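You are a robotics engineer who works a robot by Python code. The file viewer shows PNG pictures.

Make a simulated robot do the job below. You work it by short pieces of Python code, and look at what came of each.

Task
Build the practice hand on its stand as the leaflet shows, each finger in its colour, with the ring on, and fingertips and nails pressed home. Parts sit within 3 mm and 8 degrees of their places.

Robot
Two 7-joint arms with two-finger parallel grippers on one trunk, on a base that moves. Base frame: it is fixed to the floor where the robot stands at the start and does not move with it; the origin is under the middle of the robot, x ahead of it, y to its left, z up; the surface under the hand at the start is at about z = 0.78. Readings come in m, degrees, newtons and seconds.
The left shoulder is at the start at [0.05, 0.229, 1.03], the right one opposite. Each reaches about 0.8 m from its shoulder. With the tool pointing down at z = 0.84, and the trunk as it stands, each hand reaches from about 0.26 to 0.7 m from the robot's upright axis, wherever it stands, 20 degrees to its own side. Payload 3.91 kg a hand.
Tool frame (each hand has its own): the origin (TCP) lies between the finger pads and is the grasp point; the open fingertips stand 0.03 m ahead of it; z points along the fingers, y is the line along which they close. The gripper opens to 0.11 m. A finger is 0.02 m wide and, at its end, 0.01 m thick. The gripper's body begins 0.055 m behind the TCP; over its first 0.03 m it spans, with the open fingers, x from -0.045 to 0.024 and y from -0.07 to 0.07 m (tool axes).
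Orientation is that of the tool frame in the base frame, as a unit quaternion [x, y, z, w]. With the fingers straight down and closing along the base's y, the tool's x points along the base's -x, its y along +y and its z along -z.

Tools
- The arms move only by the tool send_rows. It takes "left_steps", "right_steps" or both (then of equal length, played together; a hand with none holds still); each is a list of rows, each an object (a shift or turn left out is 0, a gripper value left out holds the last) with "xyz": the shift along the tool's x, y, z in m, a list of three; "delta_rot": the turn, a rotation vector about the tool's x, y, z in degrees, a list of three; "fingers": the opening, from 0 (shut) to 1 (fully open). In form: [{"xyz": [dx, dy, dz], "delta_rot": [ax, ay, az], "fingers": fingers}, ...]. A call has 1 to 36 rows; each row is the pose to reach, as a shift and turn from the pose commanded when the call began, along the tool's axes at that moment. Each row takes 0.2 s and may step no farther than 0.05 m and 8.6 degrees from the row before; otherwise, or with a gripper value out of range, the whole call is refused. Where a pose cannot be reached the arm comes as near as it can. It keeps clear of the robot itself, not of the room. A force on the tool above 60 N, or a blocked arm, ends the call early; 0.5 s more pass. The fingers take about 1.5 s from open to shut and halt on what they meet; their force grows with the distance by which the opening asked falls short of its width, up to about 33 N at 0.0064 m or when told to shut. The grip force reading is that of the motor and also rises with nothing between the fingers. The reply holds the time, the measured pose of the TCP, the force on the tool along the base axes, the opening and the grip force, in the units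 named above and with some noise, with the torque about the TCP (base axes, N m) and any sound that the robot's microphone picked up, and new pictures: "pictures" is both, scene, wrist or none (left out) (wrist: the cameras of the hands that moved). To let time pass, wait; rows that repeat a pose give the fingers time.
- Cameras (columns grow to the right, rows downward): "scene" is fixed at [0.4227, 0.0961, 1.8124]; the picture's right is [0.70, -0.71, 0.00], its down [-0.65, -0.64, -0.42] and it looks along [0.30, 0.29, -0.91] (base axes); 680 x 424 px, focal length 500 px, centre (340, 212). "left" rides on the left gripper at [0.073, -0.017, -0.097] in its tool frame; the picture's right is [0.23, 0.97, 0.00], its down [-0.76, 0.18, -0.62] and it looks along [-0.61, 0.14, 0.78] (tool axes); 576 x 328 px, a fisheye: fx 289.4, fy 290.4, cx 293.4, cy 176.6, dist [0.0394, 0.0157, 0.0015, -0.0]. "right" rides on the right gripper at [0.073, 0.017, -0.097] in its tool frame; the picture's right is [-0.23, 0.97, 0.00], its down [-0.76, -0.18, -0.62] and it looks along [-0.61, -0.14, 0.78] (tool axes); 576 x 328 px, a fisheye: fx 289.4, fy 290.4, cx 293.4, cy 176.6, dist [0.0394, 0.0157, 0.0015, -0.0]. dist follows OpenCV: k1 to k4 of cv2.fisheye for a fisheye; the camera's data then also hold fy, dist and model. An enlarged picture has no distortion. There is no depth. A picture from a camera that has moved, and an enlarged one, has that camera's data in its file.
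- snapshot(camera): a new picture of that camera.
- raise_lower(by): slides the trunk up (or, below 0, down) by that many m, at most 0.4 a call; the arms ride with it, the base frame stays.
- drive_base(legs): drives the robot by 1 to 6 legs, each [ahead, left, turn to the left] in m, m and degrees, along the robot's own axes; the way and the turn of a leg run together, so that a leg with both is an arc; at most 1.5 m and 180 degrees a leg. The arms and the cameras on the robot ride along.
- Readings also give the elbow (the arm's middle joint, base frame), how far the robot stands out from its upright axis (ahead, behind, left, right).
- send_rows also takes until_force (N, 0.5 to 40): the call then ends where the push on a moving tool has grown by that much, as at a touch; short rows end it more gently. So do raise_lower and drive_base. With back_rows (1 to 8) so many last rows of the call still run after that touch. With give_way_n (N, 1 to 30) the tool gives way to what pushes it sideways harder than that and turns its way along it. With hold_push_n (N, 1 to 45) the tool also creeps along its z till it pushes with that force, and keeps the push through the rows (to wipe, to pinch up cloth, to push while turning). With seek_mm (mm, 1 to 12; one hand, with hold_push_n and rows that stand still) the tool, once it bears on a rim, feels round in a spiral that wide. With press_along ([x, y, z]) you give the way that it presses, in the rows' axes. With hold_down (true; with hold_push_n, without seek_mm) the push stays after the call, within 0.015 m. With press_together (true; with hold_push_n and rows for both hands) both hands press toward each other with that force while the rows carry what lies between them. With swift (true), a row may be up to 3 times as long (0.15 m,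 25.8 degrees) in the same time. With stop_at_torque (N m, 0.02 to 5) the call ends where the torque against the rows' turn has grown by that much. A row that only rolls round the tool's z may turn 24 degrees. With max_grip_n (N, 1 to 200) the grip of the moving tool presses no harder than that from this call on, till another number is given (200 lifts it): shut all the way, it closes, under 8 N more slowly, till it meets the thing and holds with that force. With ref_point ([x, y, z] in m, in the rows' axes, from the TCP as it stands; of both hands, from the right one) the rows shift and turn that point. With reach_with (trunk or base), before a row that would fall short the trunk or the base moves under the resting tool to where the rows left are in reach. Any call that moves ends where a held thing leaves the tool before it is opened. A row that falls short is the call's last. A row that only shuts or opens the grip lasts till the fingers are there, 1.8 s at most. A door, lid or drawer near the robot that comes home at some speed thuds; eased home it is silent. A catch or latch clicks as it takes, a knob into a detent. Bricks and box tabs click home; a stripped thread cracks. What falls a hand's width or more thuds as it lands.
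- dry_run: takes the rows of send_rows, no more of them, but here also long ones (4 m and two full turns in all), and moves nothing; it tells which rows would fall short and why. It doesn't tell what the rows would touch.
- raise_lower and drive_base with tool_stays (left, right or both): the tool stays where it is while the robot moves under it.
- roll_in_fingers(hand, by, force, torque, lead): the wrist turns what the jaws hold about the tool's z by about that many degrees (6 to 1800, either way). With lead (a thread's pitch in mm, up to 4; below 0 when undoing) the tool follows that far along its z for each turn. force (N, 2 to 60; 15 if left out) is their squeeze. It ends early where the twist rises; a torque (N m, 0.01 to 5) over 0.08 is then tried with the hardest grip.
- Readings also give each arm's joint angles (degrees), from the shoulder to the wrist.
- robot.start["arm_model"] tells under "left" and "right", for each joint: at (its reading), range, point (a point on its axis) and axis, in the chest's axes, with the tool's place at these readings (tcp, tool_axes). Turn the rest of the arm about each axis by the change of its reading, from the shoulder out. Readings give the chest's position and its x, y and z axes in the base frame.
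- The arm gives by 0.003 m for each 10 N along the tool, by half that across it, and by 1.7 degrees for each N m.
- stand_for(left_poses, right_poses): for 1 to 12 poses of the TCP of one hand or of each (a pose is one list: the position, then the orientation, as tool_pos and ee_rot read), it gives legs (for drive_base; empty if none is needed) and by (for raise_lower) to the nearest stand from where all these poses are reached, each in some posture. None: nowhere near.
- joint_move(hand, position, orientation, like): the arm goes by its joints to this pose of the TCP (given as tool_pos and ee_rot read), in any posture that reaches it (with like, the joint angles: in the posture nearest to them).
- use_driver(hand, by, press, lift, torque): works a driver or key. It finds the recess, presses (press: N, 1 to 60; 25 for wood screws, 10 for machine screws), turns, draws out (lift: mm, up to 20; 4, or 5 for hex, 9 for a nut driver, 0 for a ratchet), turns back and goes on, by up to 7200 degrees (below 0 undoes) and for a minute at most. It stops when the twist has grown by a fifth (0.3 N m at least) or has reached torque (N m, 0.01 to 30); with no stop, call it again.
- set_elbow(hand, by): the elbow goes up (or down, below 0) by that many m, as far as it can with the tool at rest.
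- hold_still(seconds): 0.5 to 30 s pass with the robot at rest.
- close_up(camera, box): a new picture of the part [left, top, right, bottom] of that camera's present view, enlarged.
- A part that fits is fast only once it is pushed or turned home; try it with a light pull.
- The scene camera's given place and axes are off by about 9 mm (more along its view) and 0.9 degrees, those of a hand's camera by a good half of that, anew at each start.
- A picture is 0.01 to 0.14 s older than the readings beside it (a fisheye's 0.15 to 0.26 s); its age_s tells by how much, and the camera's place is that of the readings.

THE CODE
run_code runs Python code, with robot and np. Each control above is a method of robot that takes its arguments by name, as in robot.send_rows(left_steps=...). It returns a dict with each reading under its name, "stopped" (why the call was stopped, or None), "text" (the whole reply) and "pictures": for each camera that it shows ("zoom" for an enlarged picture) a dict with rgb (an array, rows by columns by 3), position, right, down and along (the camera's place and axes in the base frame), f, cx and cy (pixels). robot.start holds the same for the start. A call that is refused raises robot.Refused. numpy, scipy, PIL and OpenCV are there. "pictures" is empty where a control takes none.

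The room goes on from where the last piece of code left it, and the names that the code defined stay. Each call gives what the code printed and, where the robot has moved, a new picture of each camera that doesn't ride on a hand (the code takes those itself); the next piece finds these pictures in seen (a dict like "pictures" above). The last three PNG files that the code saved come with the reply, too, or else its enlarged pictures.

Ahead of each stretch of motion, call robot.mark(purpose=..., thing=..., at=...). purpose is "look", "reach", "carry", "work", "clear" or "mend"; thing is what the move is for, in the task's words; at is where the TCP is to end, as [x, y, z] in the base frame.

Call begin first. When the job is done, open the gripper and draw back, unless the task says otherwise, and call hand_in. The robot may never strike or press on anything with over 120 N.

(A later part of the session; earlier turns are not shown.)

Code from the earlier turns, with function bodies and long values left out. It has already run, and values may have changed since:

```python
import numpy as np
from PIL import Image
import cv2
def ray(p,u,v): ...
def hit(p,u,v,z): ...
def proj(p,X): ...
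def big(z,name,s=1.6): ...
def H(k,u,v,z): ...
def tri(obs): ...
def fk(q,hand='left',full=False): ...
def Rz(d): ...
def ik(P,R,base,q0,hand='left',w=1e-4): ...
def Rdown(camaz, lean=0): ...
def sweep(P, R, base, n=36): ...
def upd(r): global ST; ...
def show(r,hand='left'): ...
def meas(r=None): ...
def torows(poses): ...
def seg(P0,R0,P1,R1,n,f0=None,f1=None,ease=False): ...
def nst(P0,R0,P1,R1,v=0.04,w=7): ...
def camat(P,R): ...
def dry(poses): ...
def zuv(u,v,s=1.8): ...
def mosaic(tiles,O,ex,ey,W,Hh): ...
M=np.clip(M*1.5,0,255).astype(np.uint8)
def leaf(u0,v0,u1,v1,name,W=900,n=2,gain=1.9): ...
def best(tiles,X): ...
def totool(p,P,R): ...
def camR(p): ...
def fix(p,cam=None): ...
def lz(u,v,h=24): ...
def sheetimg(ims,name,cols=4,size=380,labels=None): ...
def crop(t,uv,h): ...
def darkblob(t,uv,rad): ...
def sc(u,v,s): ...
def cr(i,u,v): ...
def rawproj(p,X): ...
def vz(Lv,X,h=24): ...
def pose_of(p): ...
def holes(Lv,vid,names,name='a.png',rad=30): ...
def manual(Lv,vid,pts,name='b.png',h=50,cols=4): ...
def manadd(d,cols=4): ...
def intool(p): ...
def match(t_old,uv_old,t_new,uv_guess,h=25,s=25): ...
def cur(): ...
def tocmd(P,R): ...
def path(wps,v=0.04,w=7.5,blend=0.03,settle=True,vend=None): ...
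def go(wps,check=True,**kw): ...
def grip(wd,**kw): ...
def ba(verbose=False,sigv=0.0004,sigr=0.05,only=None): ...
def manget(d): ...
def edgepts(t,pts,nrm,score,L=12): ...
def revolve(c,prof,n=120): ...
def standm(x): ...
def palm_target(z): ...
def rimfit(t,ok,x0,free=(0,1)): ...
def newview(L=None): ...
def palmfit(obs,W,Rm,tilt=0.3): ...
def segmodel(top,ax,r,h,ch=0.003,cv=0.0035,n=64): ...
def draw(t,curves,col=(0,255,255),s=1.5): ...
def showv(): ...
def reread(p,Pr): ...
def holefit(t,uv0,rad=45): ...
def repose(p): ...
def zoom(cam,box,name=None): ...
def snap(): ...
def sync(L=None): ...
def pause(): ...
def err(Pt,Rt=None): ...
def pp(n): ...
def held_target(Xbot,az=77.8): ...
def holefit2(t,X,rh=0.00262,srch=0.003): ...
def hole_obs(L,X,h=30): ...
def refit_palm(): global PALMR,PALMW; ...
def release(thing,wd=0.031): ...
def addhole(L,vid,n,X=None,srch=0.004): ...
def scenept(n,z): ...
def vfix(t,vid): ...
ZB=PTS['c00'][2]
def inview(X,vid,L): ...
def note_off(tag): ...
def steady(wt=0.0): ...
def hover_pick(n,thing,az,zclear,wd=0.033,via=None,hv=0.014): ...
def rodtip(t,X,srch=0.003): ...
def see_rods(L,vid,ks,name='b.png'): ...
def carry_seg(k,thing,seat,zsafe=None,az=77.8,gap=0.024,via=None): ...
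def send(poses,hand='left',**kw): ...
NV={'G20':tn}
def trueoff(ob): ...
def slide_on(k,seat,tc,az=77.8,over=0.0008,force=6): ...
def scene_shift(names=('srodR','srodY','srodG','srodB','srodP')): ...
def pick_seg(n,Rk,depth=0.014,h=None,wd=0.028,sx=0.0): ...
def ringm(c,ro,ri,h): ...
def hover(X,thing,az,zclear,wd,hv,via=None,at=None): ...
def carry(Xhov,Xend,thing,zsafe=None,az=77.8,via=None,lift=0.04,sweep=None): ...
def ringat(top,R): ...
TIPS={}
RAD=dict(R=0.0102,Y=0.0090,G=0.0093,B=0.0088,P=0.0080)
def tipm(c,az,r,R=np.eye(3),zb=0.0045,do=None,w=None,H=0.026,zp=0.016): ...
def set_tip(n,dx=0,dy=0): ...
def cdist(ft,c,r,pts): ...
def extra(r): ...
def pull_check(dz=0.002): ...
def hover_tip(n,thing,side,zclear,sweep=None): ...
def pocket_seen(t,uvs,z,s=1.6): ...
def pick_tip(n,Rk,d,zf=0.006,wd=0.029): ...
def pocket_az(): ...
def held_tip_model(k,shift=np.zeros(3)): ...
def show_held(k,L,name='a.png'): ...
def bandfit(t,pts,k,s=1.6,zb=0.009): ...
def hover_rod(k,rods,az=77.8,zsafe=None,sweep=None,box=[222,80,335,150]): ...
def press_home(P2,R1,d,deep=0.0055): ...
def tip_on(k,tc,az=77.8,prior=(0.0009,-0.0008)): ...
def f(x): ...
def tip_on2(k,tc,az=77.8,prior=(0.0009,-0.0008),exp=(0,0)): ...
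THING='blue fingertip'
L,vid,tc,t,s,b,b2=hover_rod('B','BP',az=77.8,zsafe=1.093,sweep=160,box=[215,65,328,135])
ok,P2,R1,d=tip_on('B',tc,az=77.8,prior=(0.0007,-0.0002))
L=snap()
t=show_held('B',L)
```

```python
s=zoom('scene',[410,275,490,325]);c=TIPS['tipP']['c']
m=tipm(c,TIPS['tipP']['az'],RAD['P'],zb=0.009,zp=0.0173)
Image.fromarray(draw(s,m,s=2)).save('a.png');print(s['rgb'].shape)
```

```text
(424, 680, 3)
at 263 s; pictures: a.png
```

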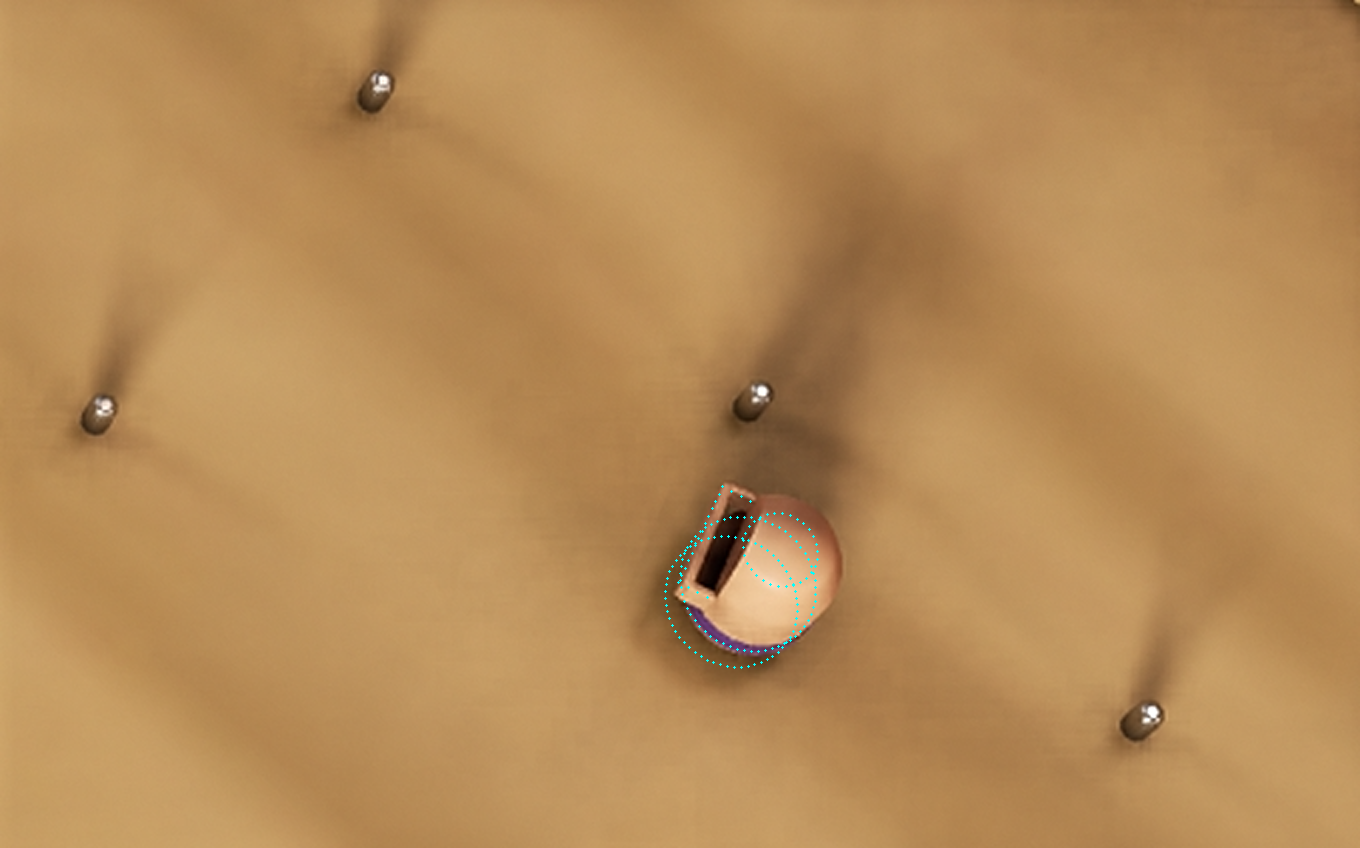

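```python
pin=hit(fix(s),*sc(748,408,2),ZB);Rk_=Rdown(TIPS['tipP']['az']-90);print(pin,Rk_.T@(pin-c)*1000)
release(THING,0.028);SIDE=-1;THING='purple fingertip'
L,vid,Rk=hover_tip('tipP',THING,-1,1.09)
```

```text
[0.8037 0.1138 0.7888] [23.0091 -7.5709  0.    ]
stop None t 263.4 pos [0.7819 0.6237 1.0373] F [1.0, -0.1, 0.1] M [0.02, -0.01, -0.01] w 0.0279 g 0.1
stop None t 267.9 pos [0.7817 0.0978 0.8557] F [-0.3, 0.3, -0.1] M [-0.01, -0.02, 0.03] w 0.0313 g 0.0
pickhover off [-2.27 -2.76  0.73]
[67.9, 85.6, -78.7, 85.5, 88.8, -79.3, -96.1] [0.65, 0.363, 1.1028]
at 268 s; pictures: scene, b.png, a.png
```

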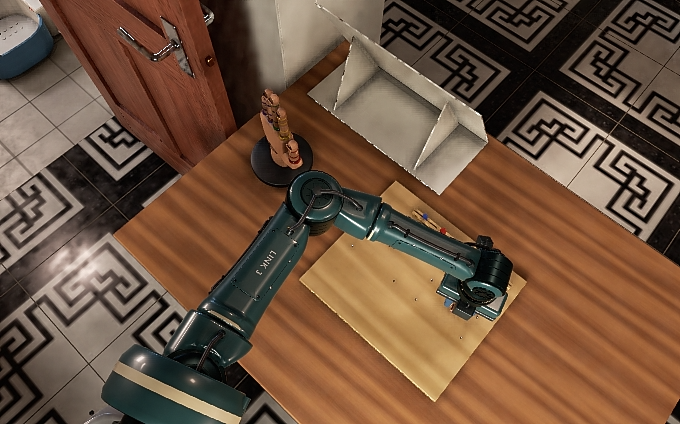

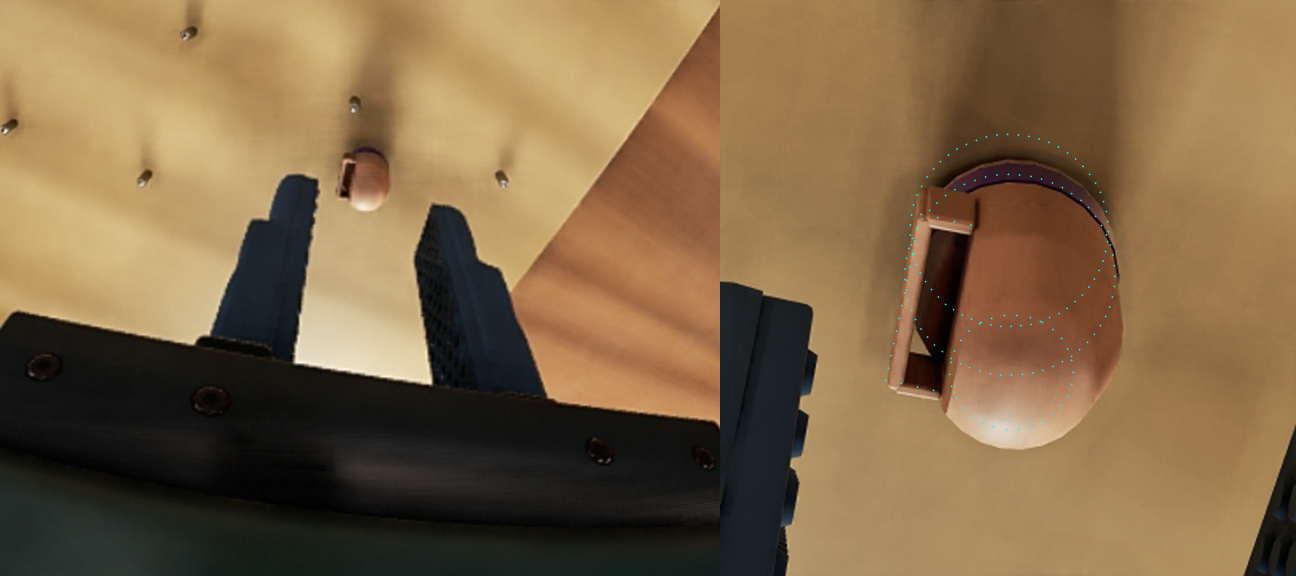

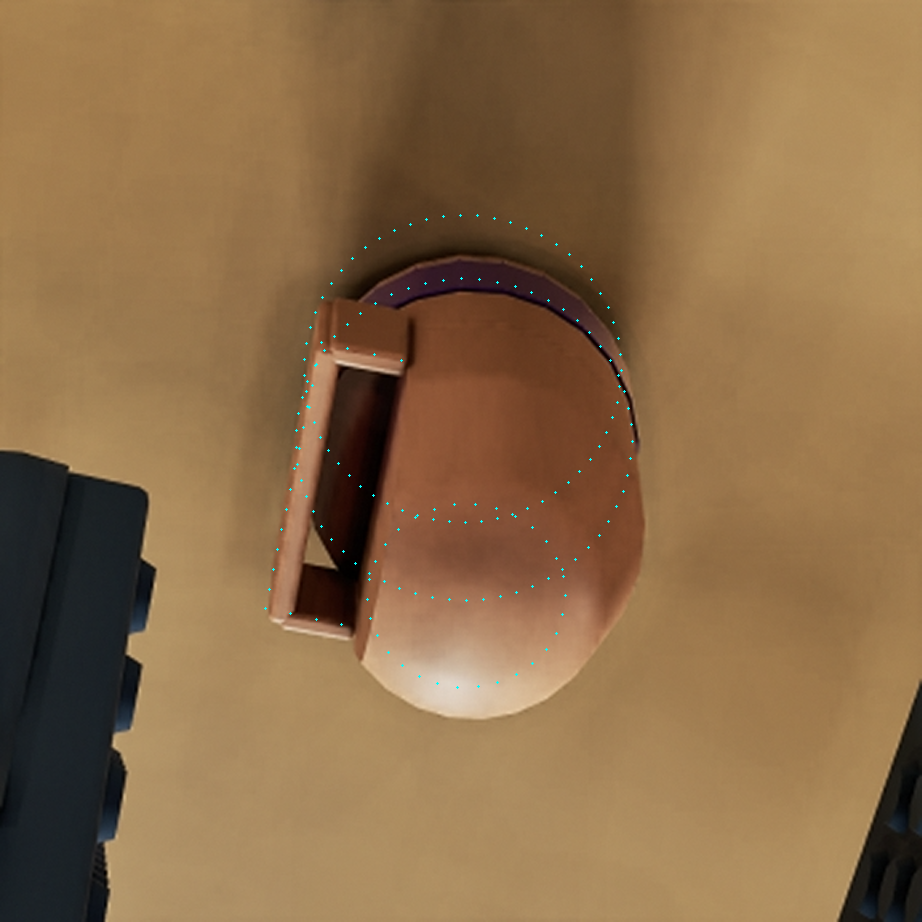

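```python
d=Rk@np.array([-0.0005,0.0005,0])
t=pick_tip('tipP',Rk,d,zf=0.007,wd=0.028)
```

```text
stop None t 269.6 pos [0.7837 0.0992 0.8245] F [-0.1, -0.9, 0.1] M [0.0, 0.01, -0.01] w 0.029 g 0.1
err mm [ 0.24 -0.58 -0.27] in tool [0.06 0.63 0.27] [-0.13  0.1  -0.08]
pick off [-1.21 -2.44  0.17]
stop None t 270.4 pos [0.7838 0.0992 0.8244] F [-0.4, 0.2, 0.5] M [0.02, -0.01, 0.0] w 0.0153 g 32.0
{'top': array([0.0004, 0.0003, 0.0096]), 'ax': array([-0.0023,  0.    , -1.    ]), 'h': 0.026}
at 270 s; pictures: scene, a.png
```

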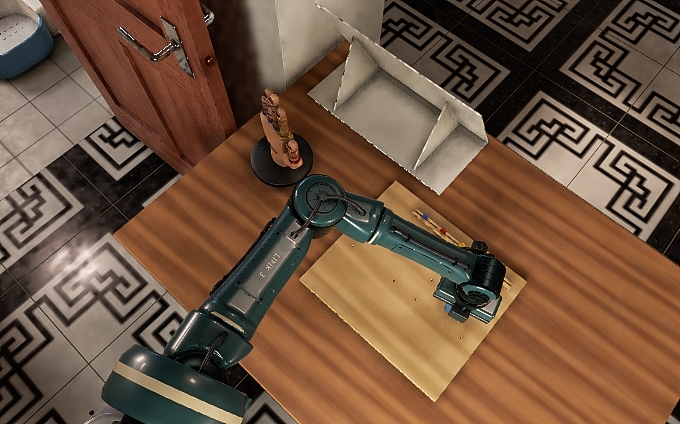

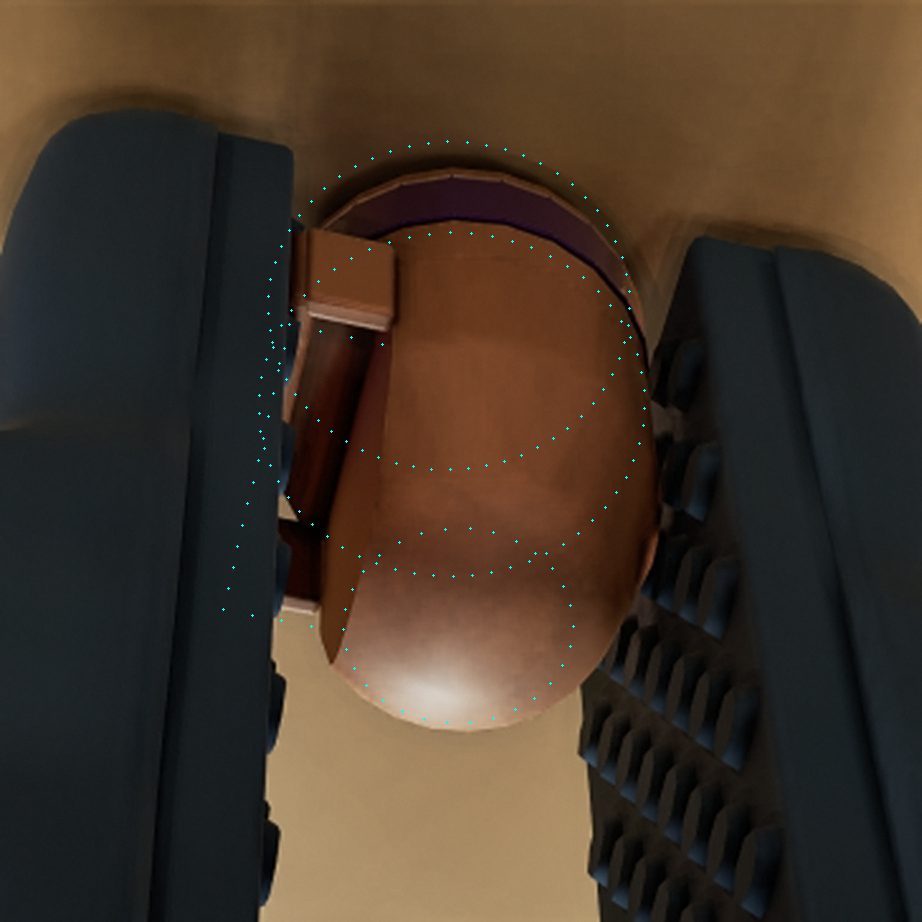

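```python
bandfit(t,[(385,237),(415,226),(457,220),(505,224),(550,240),(590,268),(620,303),(642,345)],'P')
L,vid,tc,t,s,b,b2=hover_rod('P','P',az=77.8,zsafe=1.092,box=[212,70,325,140])
```

```text
shift [ 0.73    0.1085 -0.0015] r 0.007975028005203182 res 1.7215854393686987
{'top': array([0.0012, 0.0004, 0.0096]), 'ax': array([-0.0023,  0.    , -1.    ]), 'h': 0.026}
stop None t 275.4 pos [0.7865 0.6471 1.0439] F [-0.5, 0.2, -0.9] M [0.0, -0.01, -0.01] w 0.0153 g 32.7
err mm [ 0.79 -0.39 -0.96] in tool [-0.21  0.85  0.96] [-0.23  0.08  0.02]
[75.1, 130.8, -70.3, 44.8, 91.4, -102.6, -118.4] [0.5096, 0.5447, 1.1672]
srodP q 0.74 [-1.37  1.33  0.  ]
true-CMD [ 1.96 -2.22 -0.96] read-CMD [ 0.59 -0.89 -0.96]
at 276 s; pictures: scene, b.png, a.png
```

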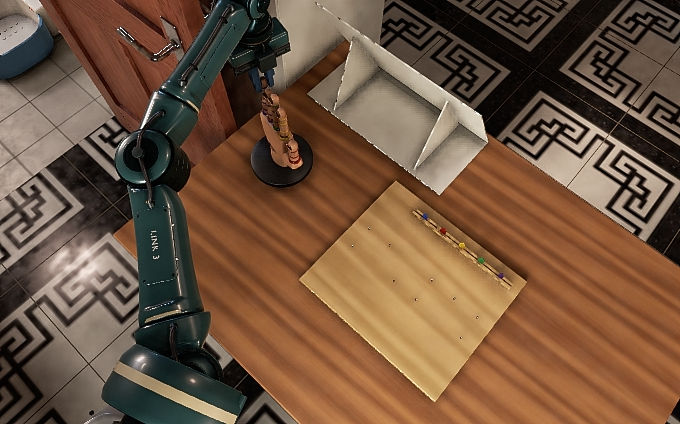

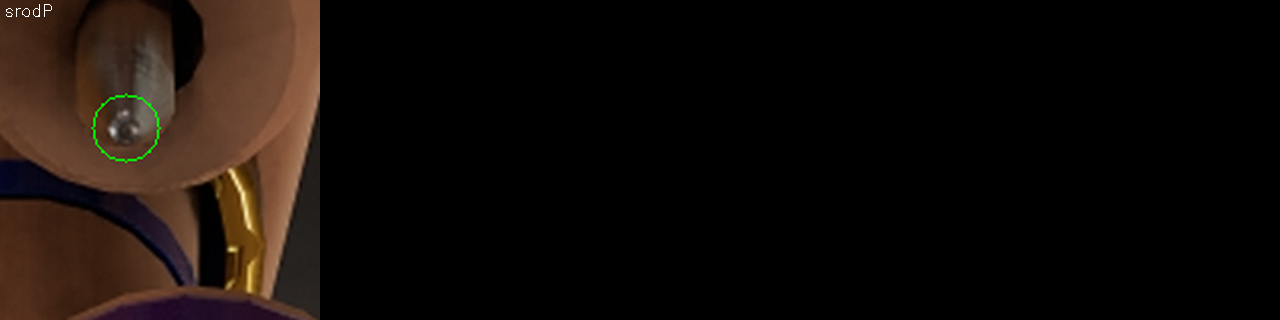

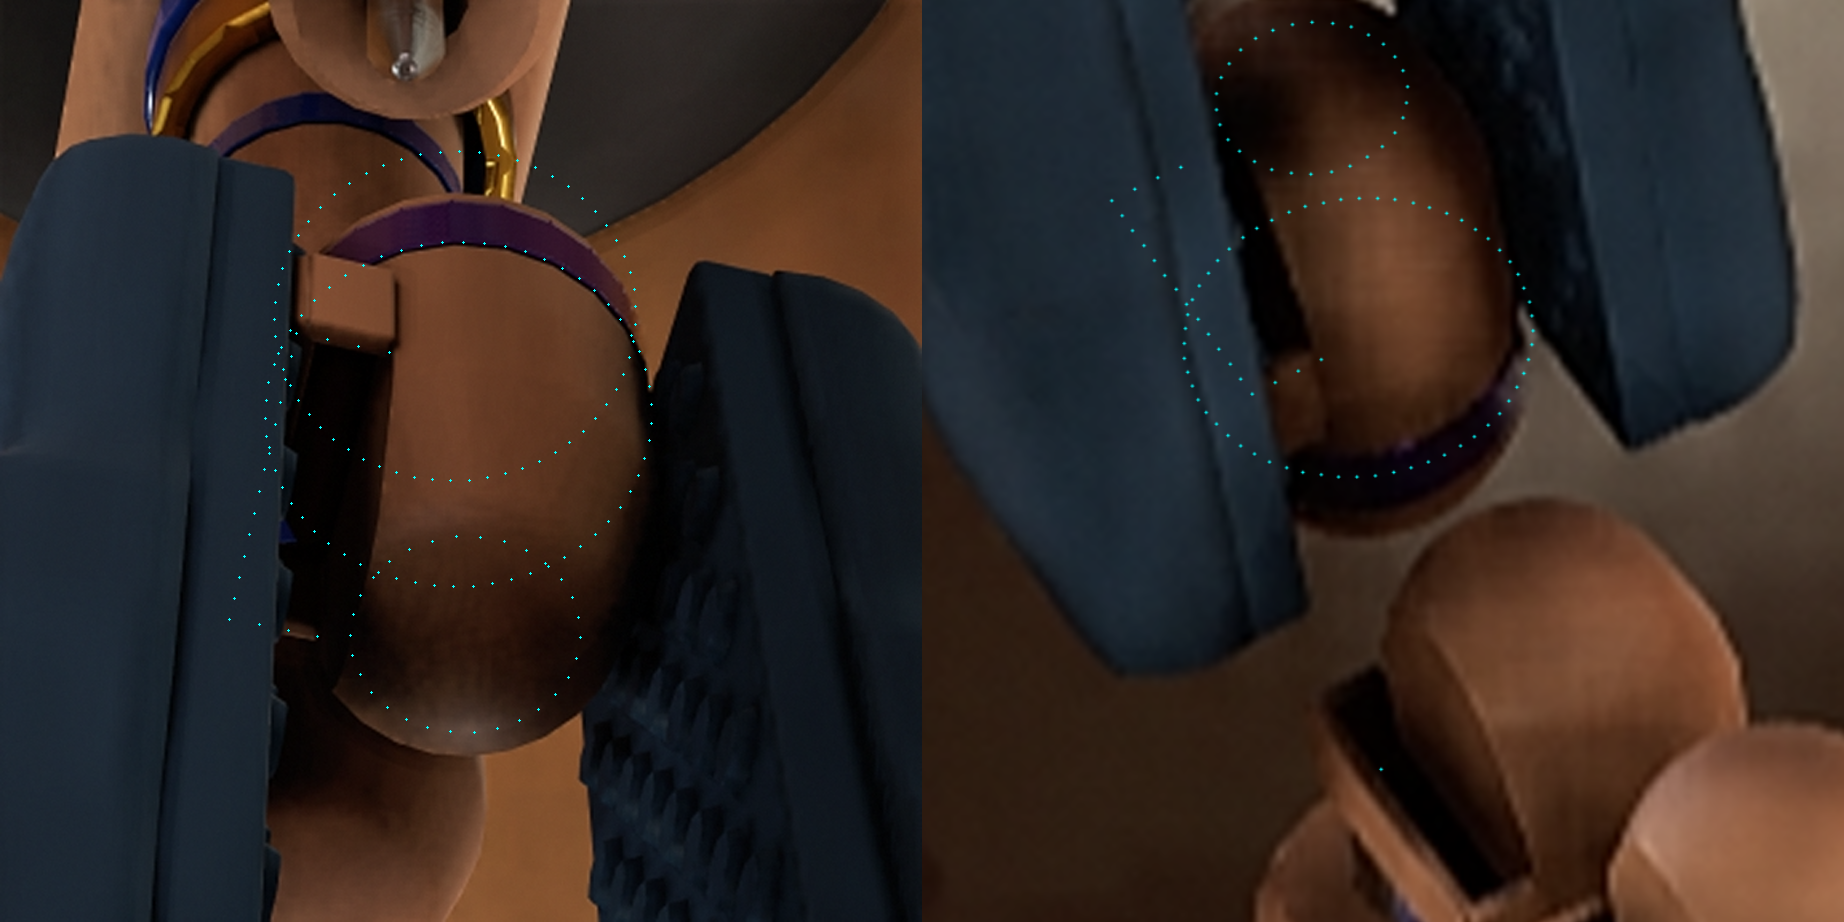

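```python
ok,P2,R1,d=tip_on2('P',tc,az=77.8,prior=(0.0010,-0.0006),exp=(-1,0.5));print(ok)
L=snap();t=show_held('P',L);s=zoom('scene',[215,75,328,145],'b.png')
```

```text
stop None t 277.2 pos [0.7846 0.6479 1.0246] F [0.2, 0.4, -0.7] M [-0.02, 0.03, -0.01] w 0.0153 g 32.8
err mm [-1.11  0.51  0.44] in tool [ 0.26 -1.19 -0.45] [ 0.13 -0.37  0.02]
tip off [ 0.37 -0.9   0.44]
stop None t 278.5 pos [0.7848 0.6478 1.0172] F [-0.5, 0.9, 1.8] M [-0.01, 0.01, 0.02] w 0.0153 g 33.3
err mm [-0.91  0.41  4.36] in tool [ 0.22 -0.94 -4.37] [ 0.2  -0.46  0.02]
{}
stop None t 279.9 pos [0.7847 0.6473 1.0121] F [2.7, 1.3, 8.1] M [0.03, -0.1, 0.01] w 0.0153 g 32.5
err mm [-1.01 -0.09 -0.74] in tool [-0.31 -0.98  0.72] [ 0.26 -0.71  0.02]
{'heard': 'snap'}
pull: rose 0.1 F [-0.5, 0.2, -5.4] {}
True
at 281 s; pictures: scene, a.png, b.png
```

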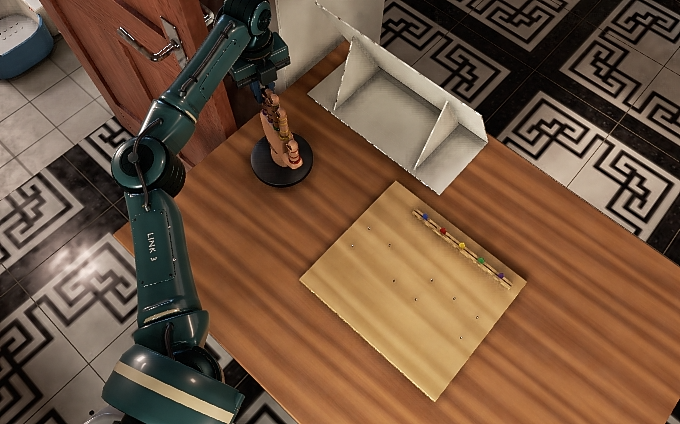

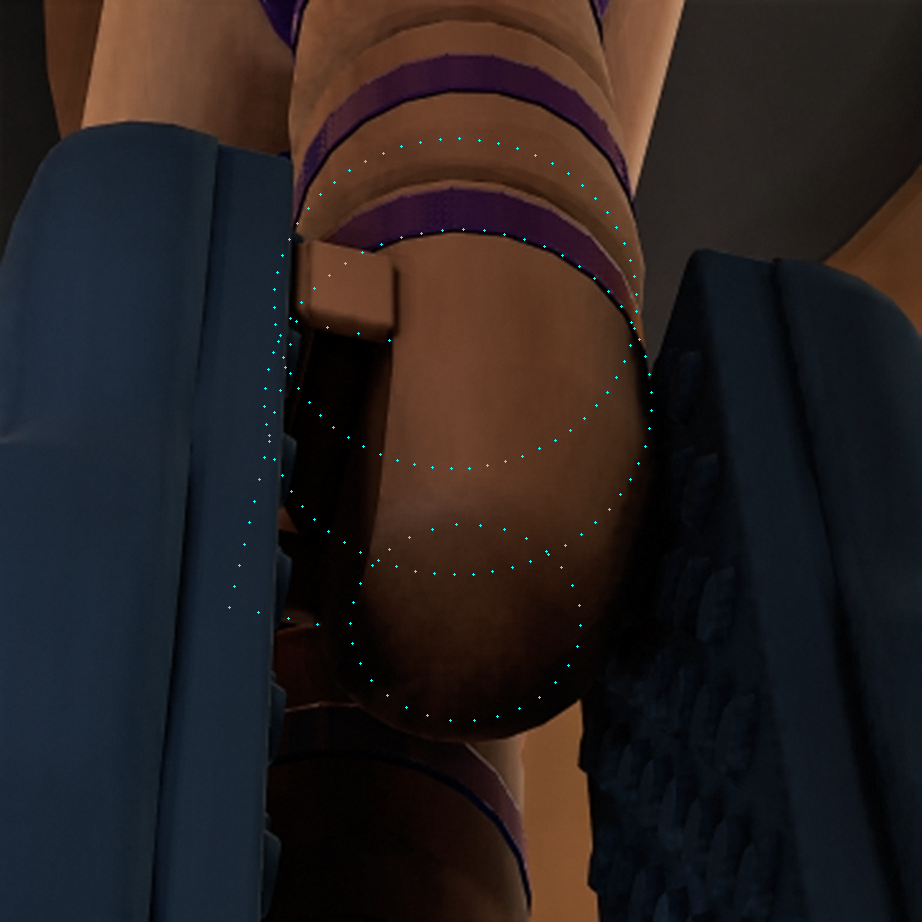

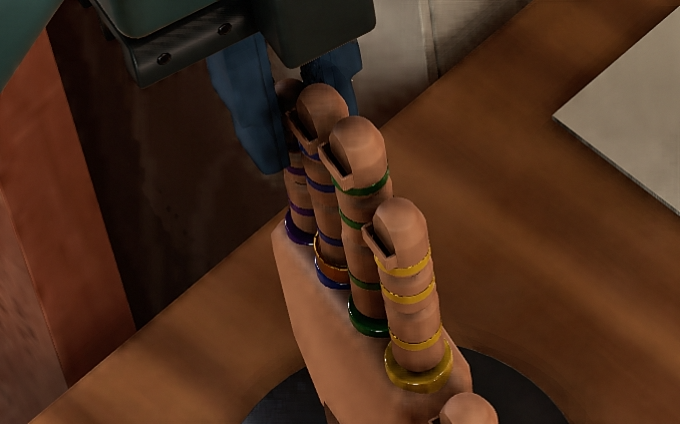

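```python
print(type(NV), {k:(len(v) if isinstance(v,list) else type(v)) for k,v in NV.items()})
NS={};ims=[]
NA={'B':(0.897,0.277),'R':(0.899,0.226),'Y':(0.901,0.175),'G':(0.903,0.125),'P':(0.906,0.075)}
sf=seen['scene']
for k,p in NA.items():
    uv=proj(fix(sf),np.r_[p,0.805]);u,v=int(round(uv[0])),int(round(uv[1]))
    z=zoom('scene',[u-20,v-13,u+21,v+13]);NS[k]=z;ims.append(crop(z,(340,212),200))
sheetimg(ims,'a.png',3,520,list(NA))
ims=[];lab=[]
for k,v in NV.items():
    for j,t_ in enumerate(v if isinstance(v,list) else [v]):
        t_=t_ if isinstance(t_,dict) else [x for x in t_ if isinstance(x,dict)][0]
        ims.append(t_['rgb']);lab.append(f'{k}{j}');print(k,j,t_['position'].round(3),t_['rgb'].shape)
sheetimg(ims,'b.png',3,520,lab)
```

```text
<class 'dict'> {'G20': <class 'dict'>, 'P24': <class 'dict'>, 'B26': <class 'dict'>, 'Y28': <class 'dict'>, 'R28': <class 'dict'>, 'G28': <class 'dict'>}
G20 0 [0.856 0.168 0.957] (576, 576, 3)
P24 0 [0.856 0.132 0.955] (576, 576, 3)
B26 0 [0.85  0.411 0.953] (576, 576, 3)
Y28 0 [0.946 0.204 0.954] (576, 576, 3)
R28 0 [0.946 0.204 0.954] (576, 576, 3)
G28 0 [0.946 0.204 0.954] (576, 576, 3)
at 281 s; pictures: a.png, b.png
```

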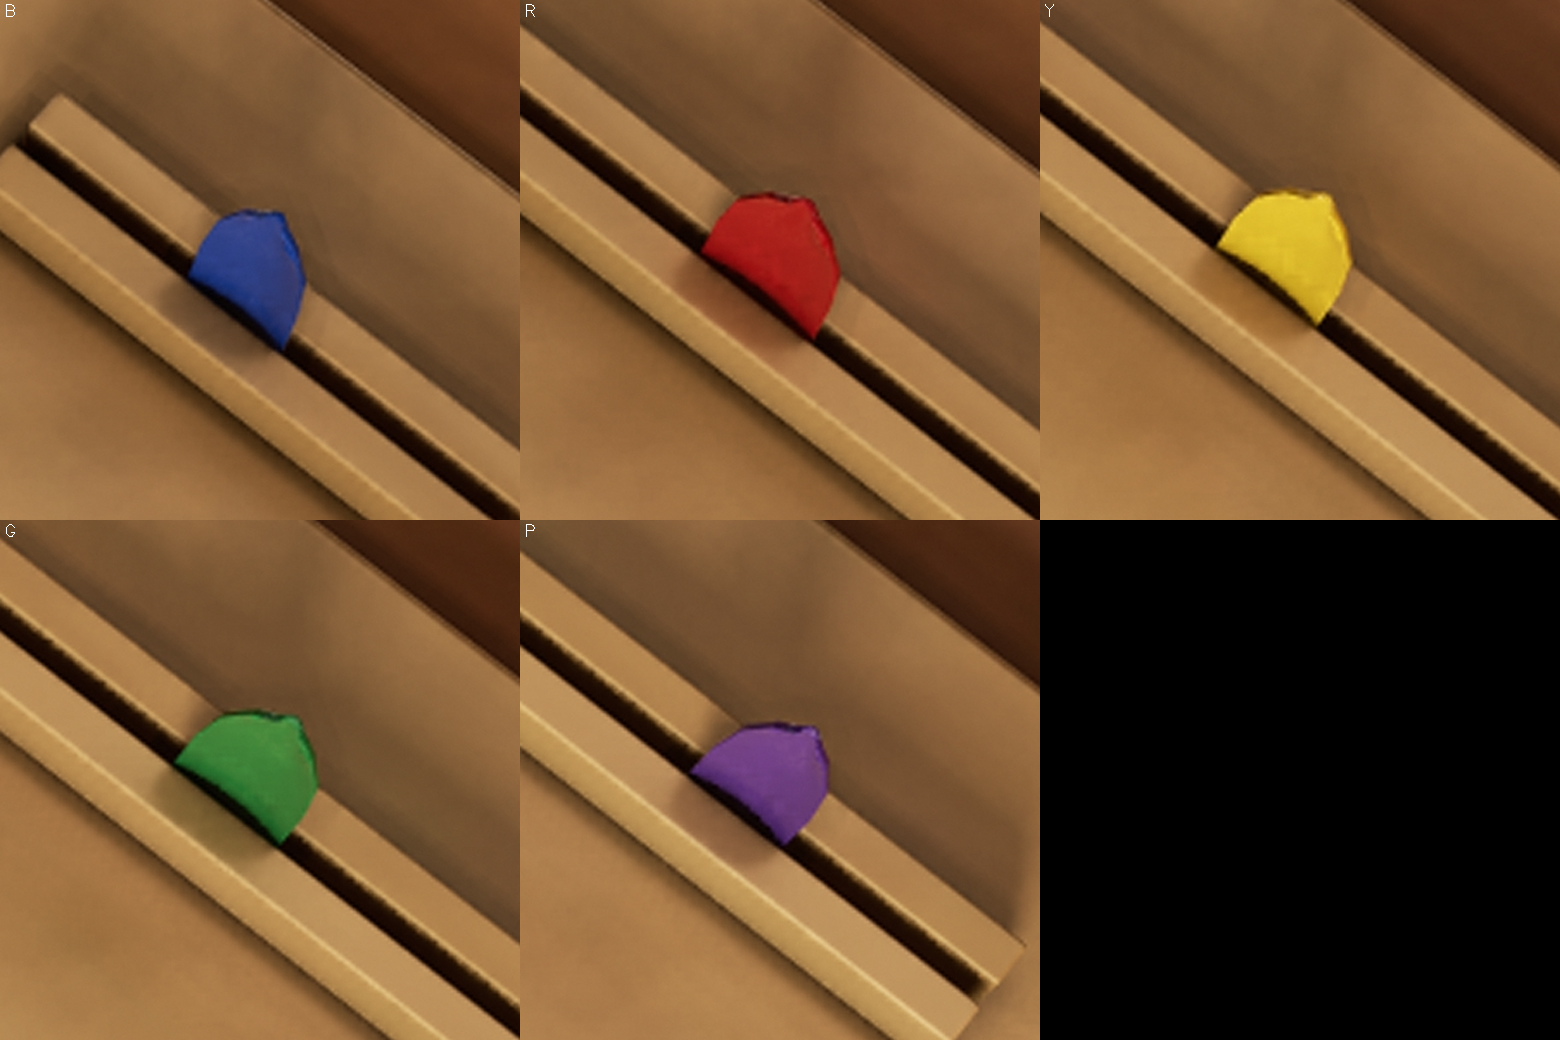

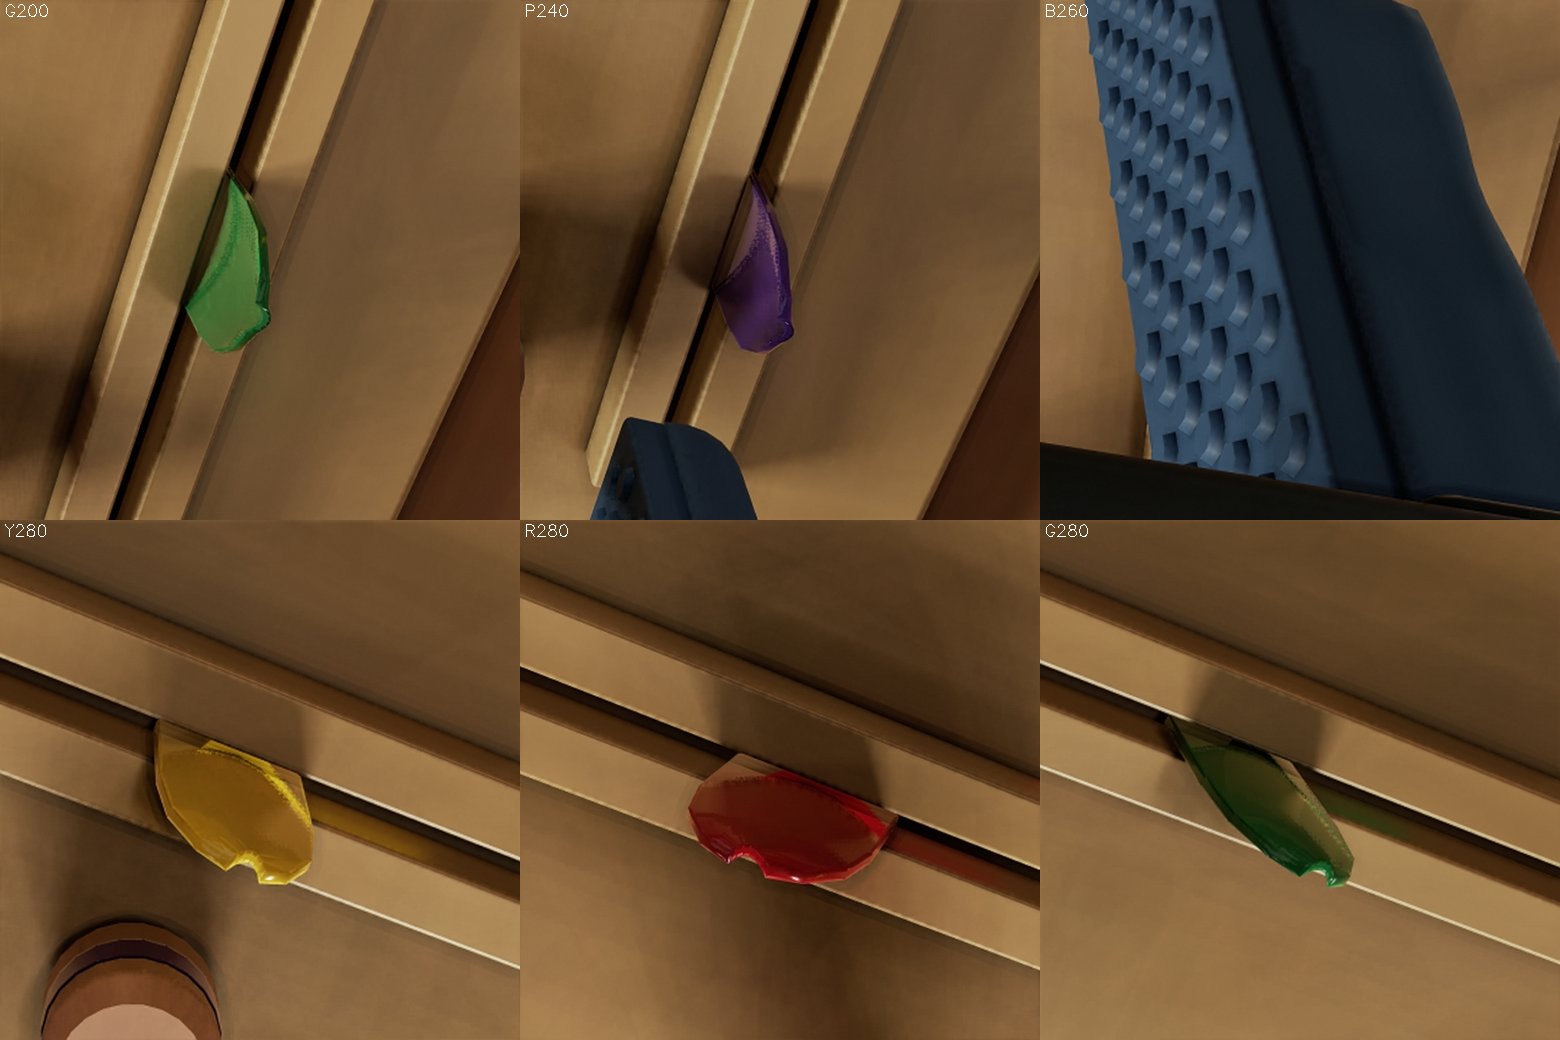

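```python
def find_pics(o,name,depth=0,out=None):
    out=[] if out is None else out
    if isinstance(o,dict):
        if 'rgb' in o and 'position' in o: out.append((name,o));return out
        if depth<3:
            for k,v in o.items(): find_pics(v,f'{name}[{k!r}]',depth+1,out)
    elif isinstance(o,(list,tuple)) and depth<3 and len(o)<400:
        for i,v in enumerate(o): find_pics(v,f'{name}[{i}]',depth+1,out)
    return out
allp=[]
for k,v in list(globals().items()):
    if k.startswith('_') or k in('allp','OBS'): continue
    find_pics(v,k,0,allp)
print(len(allp))
for n,p in allp:
    if p['along'][2]>-0.7 or p['along'][0]>0.5: print(n,p['position'].round(2),np.round(p['along'],2),round(p['f']))
import os;print(os.listdir('.'))
```

```text
376
Rr [ 0.34 -0.02  1.21] [ 0.61 -0.14 -0.78] 289
Ll [0.28 0.35 1.22] [ 0.61  0.14 -0.78] 289
a [0.28 0.35 1.22] [ 0.61  0.14 -0.78] 218
FING[0][0] [ 0.07 -0.02 -0.1 ] [-0.61  0.14  0.78] 1626
FING[1][0] [ 0.07 -0.02 -0.1 ] [-0.61  0.14  0.78] 1626
FING[2][0] [ 0.07 -0.02 -0.1 ] [-0.61  0.14  0.78] 1771
FING[3][0] [ 0.07 -0.02 -0.1 ] [-0.61  0.14  0.78] 1771
TV['tipY'][2] [0.68 0.06 0.95] [ 0.55  0.3  -0.78] 2149
['now.json', '.link', '.new', 'a.png', '.mark', 'c.png', '.shown', 'printed.txt', 'pics', 'b.png']
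at 281 s; pictures: none, as the robot has not moved
```

```python
for n,p in allp:
    # where does the optical axis meet the plane x=1.0?
    a_=np.array(p['along']);o=np.array(p['position'])
    if a_[0]>0.05:
        X=o+a_*(1.02-o[0])/a_[0]
        if 0.78<X[2]<1.1 and 0.2<X[1]<0.75: print(n,o.round(2),X.round(2),round(p['f']),p['rgb'].shape)
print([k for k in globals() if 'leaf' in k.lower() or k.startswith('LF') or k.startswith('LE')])
Lr=robot.snapshot(camera='right')['pictures']['right'];Image.fromarray(Lr['rgb']).resize((1152,656)).save('a.png');print(Lr['position'],Lr['along'])
```

```text
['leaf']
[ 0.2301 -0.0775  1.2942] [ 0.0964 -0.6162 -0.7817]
at 281 s; pictures: a.png
```

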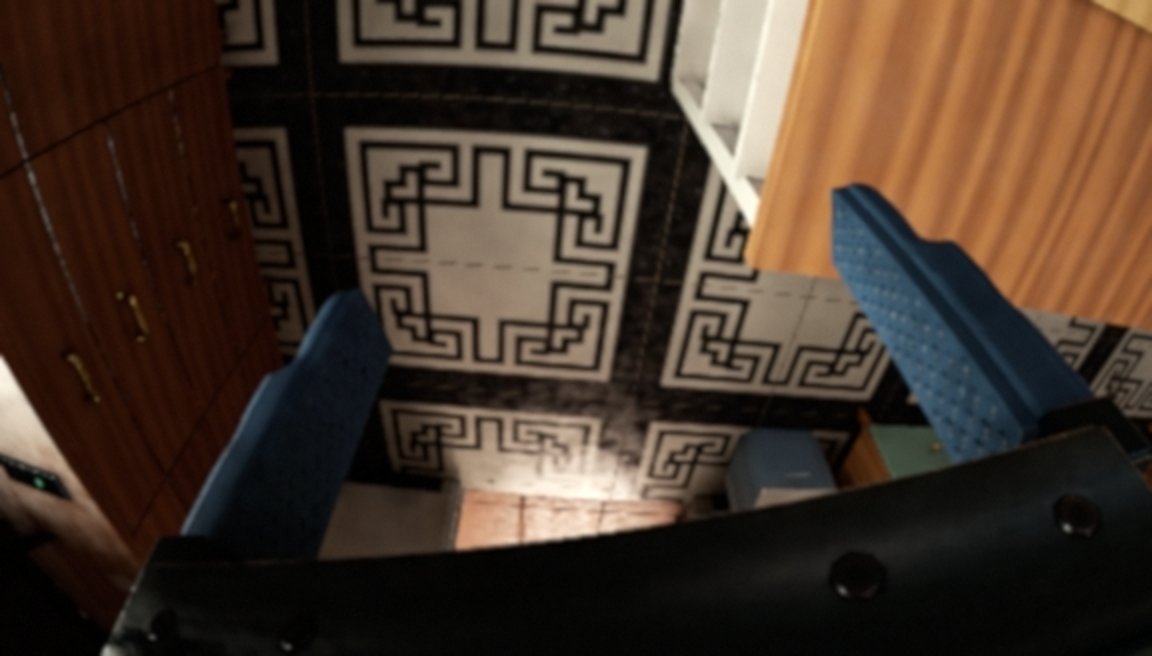

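```python
Mg=(255*np.clip(M/255*1.9,0,1)**0.75).astype(np.uint8);Image.fromarray(Mg).save('a.png')
```

```text
at 281 s; pictures: none, as the robot has not moved
```

View a.png

```text
The path a.png is not an absolute path, it should start with `/`. Maybe you meant /a.png?
```

```python
print(os.getcwd());Image.fromarray(Mg).resize((1680,1200),Image.LANCZOS).save('leafm.png')
```

```text
/workdir/runs/start0
at 281 s; pictures: leafm.png
```

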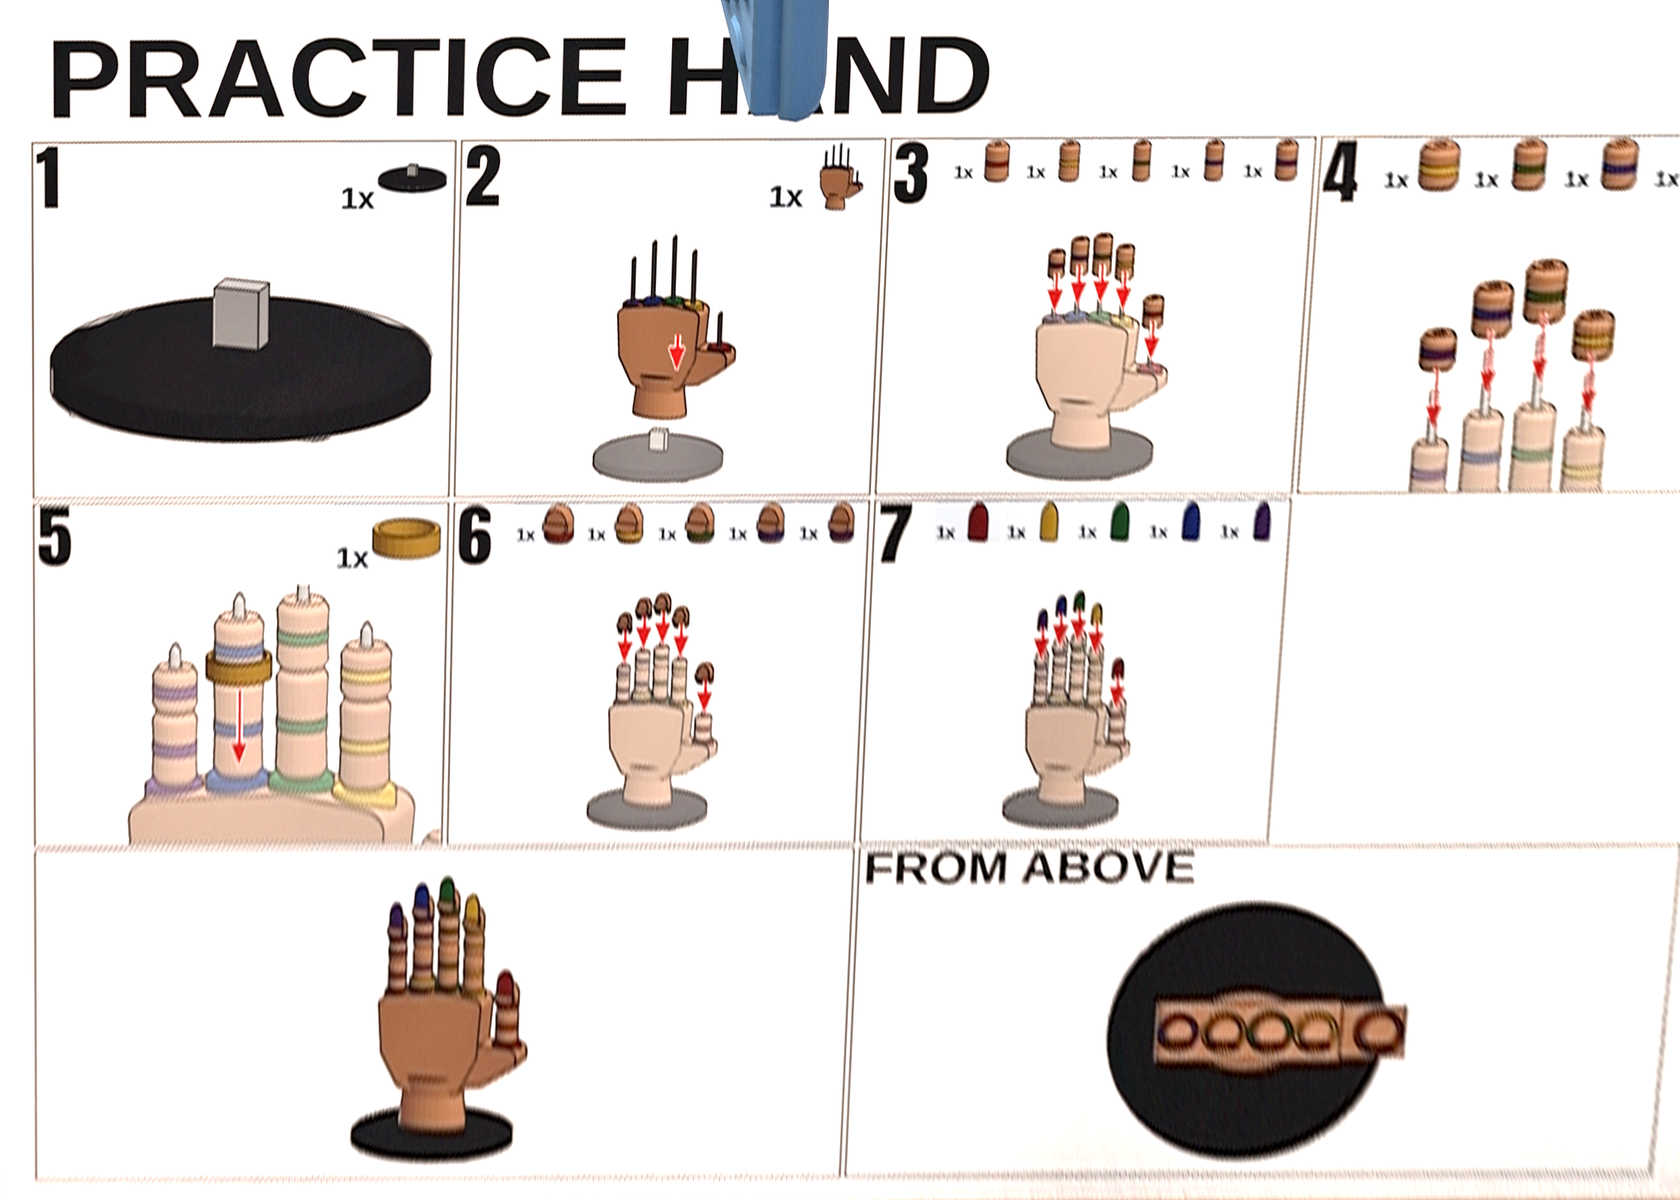

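```python
a_=M[615:700,1180:1610];a_=(255*np.clip(a_/255*1.9,0,1)**0.55).astype(np.uint8)
b_=M[1080:1280,450:680];b_=(255*np.clip(b_/255*1.9,0,1)**0.6).astype(np.uint8)
c_=M[1220:1360,1420:1780];c_=(255*np.clip(c_/255*1.9,0,1)**0.6).astype(np.uint8)
Image.fromarray(cv2.resize(a_,None,fx=4,fy=4,interpolation=cv2.INTER_CUBIC)).save('a.png')
Image.fromarray(cv2.resize(b_,None,fx=4,fy=4,interpolation=cv2.INTER_CUBIC)).save('b.png')
Image.fromarray(cv2.resize(c_,None,fx=4,fy=4,interpolation=cv2.INTER_CUBIC)).save('c.png')
for nm in ('ts','ts_','tiles','tt','tn'):
    o=globals()[nm]
    if isinstance(o,list): print(nm,len(o),[ (np.round(p['position'],2).tolist(),np.round(p['along'],2).tolist(),round(p['f'])) for _,p in find_pics(o,nm)[:2]])
```

```text
tiles 18 [([1.0, 0.4, 1.28], [-0.12, -0.15, -0.98], 662), ([1.0, 0.4, 1.28], [-0.12, -0.15, -0.98], 737)]
at 281 s; pictures: a.png, b.png, c.png
```

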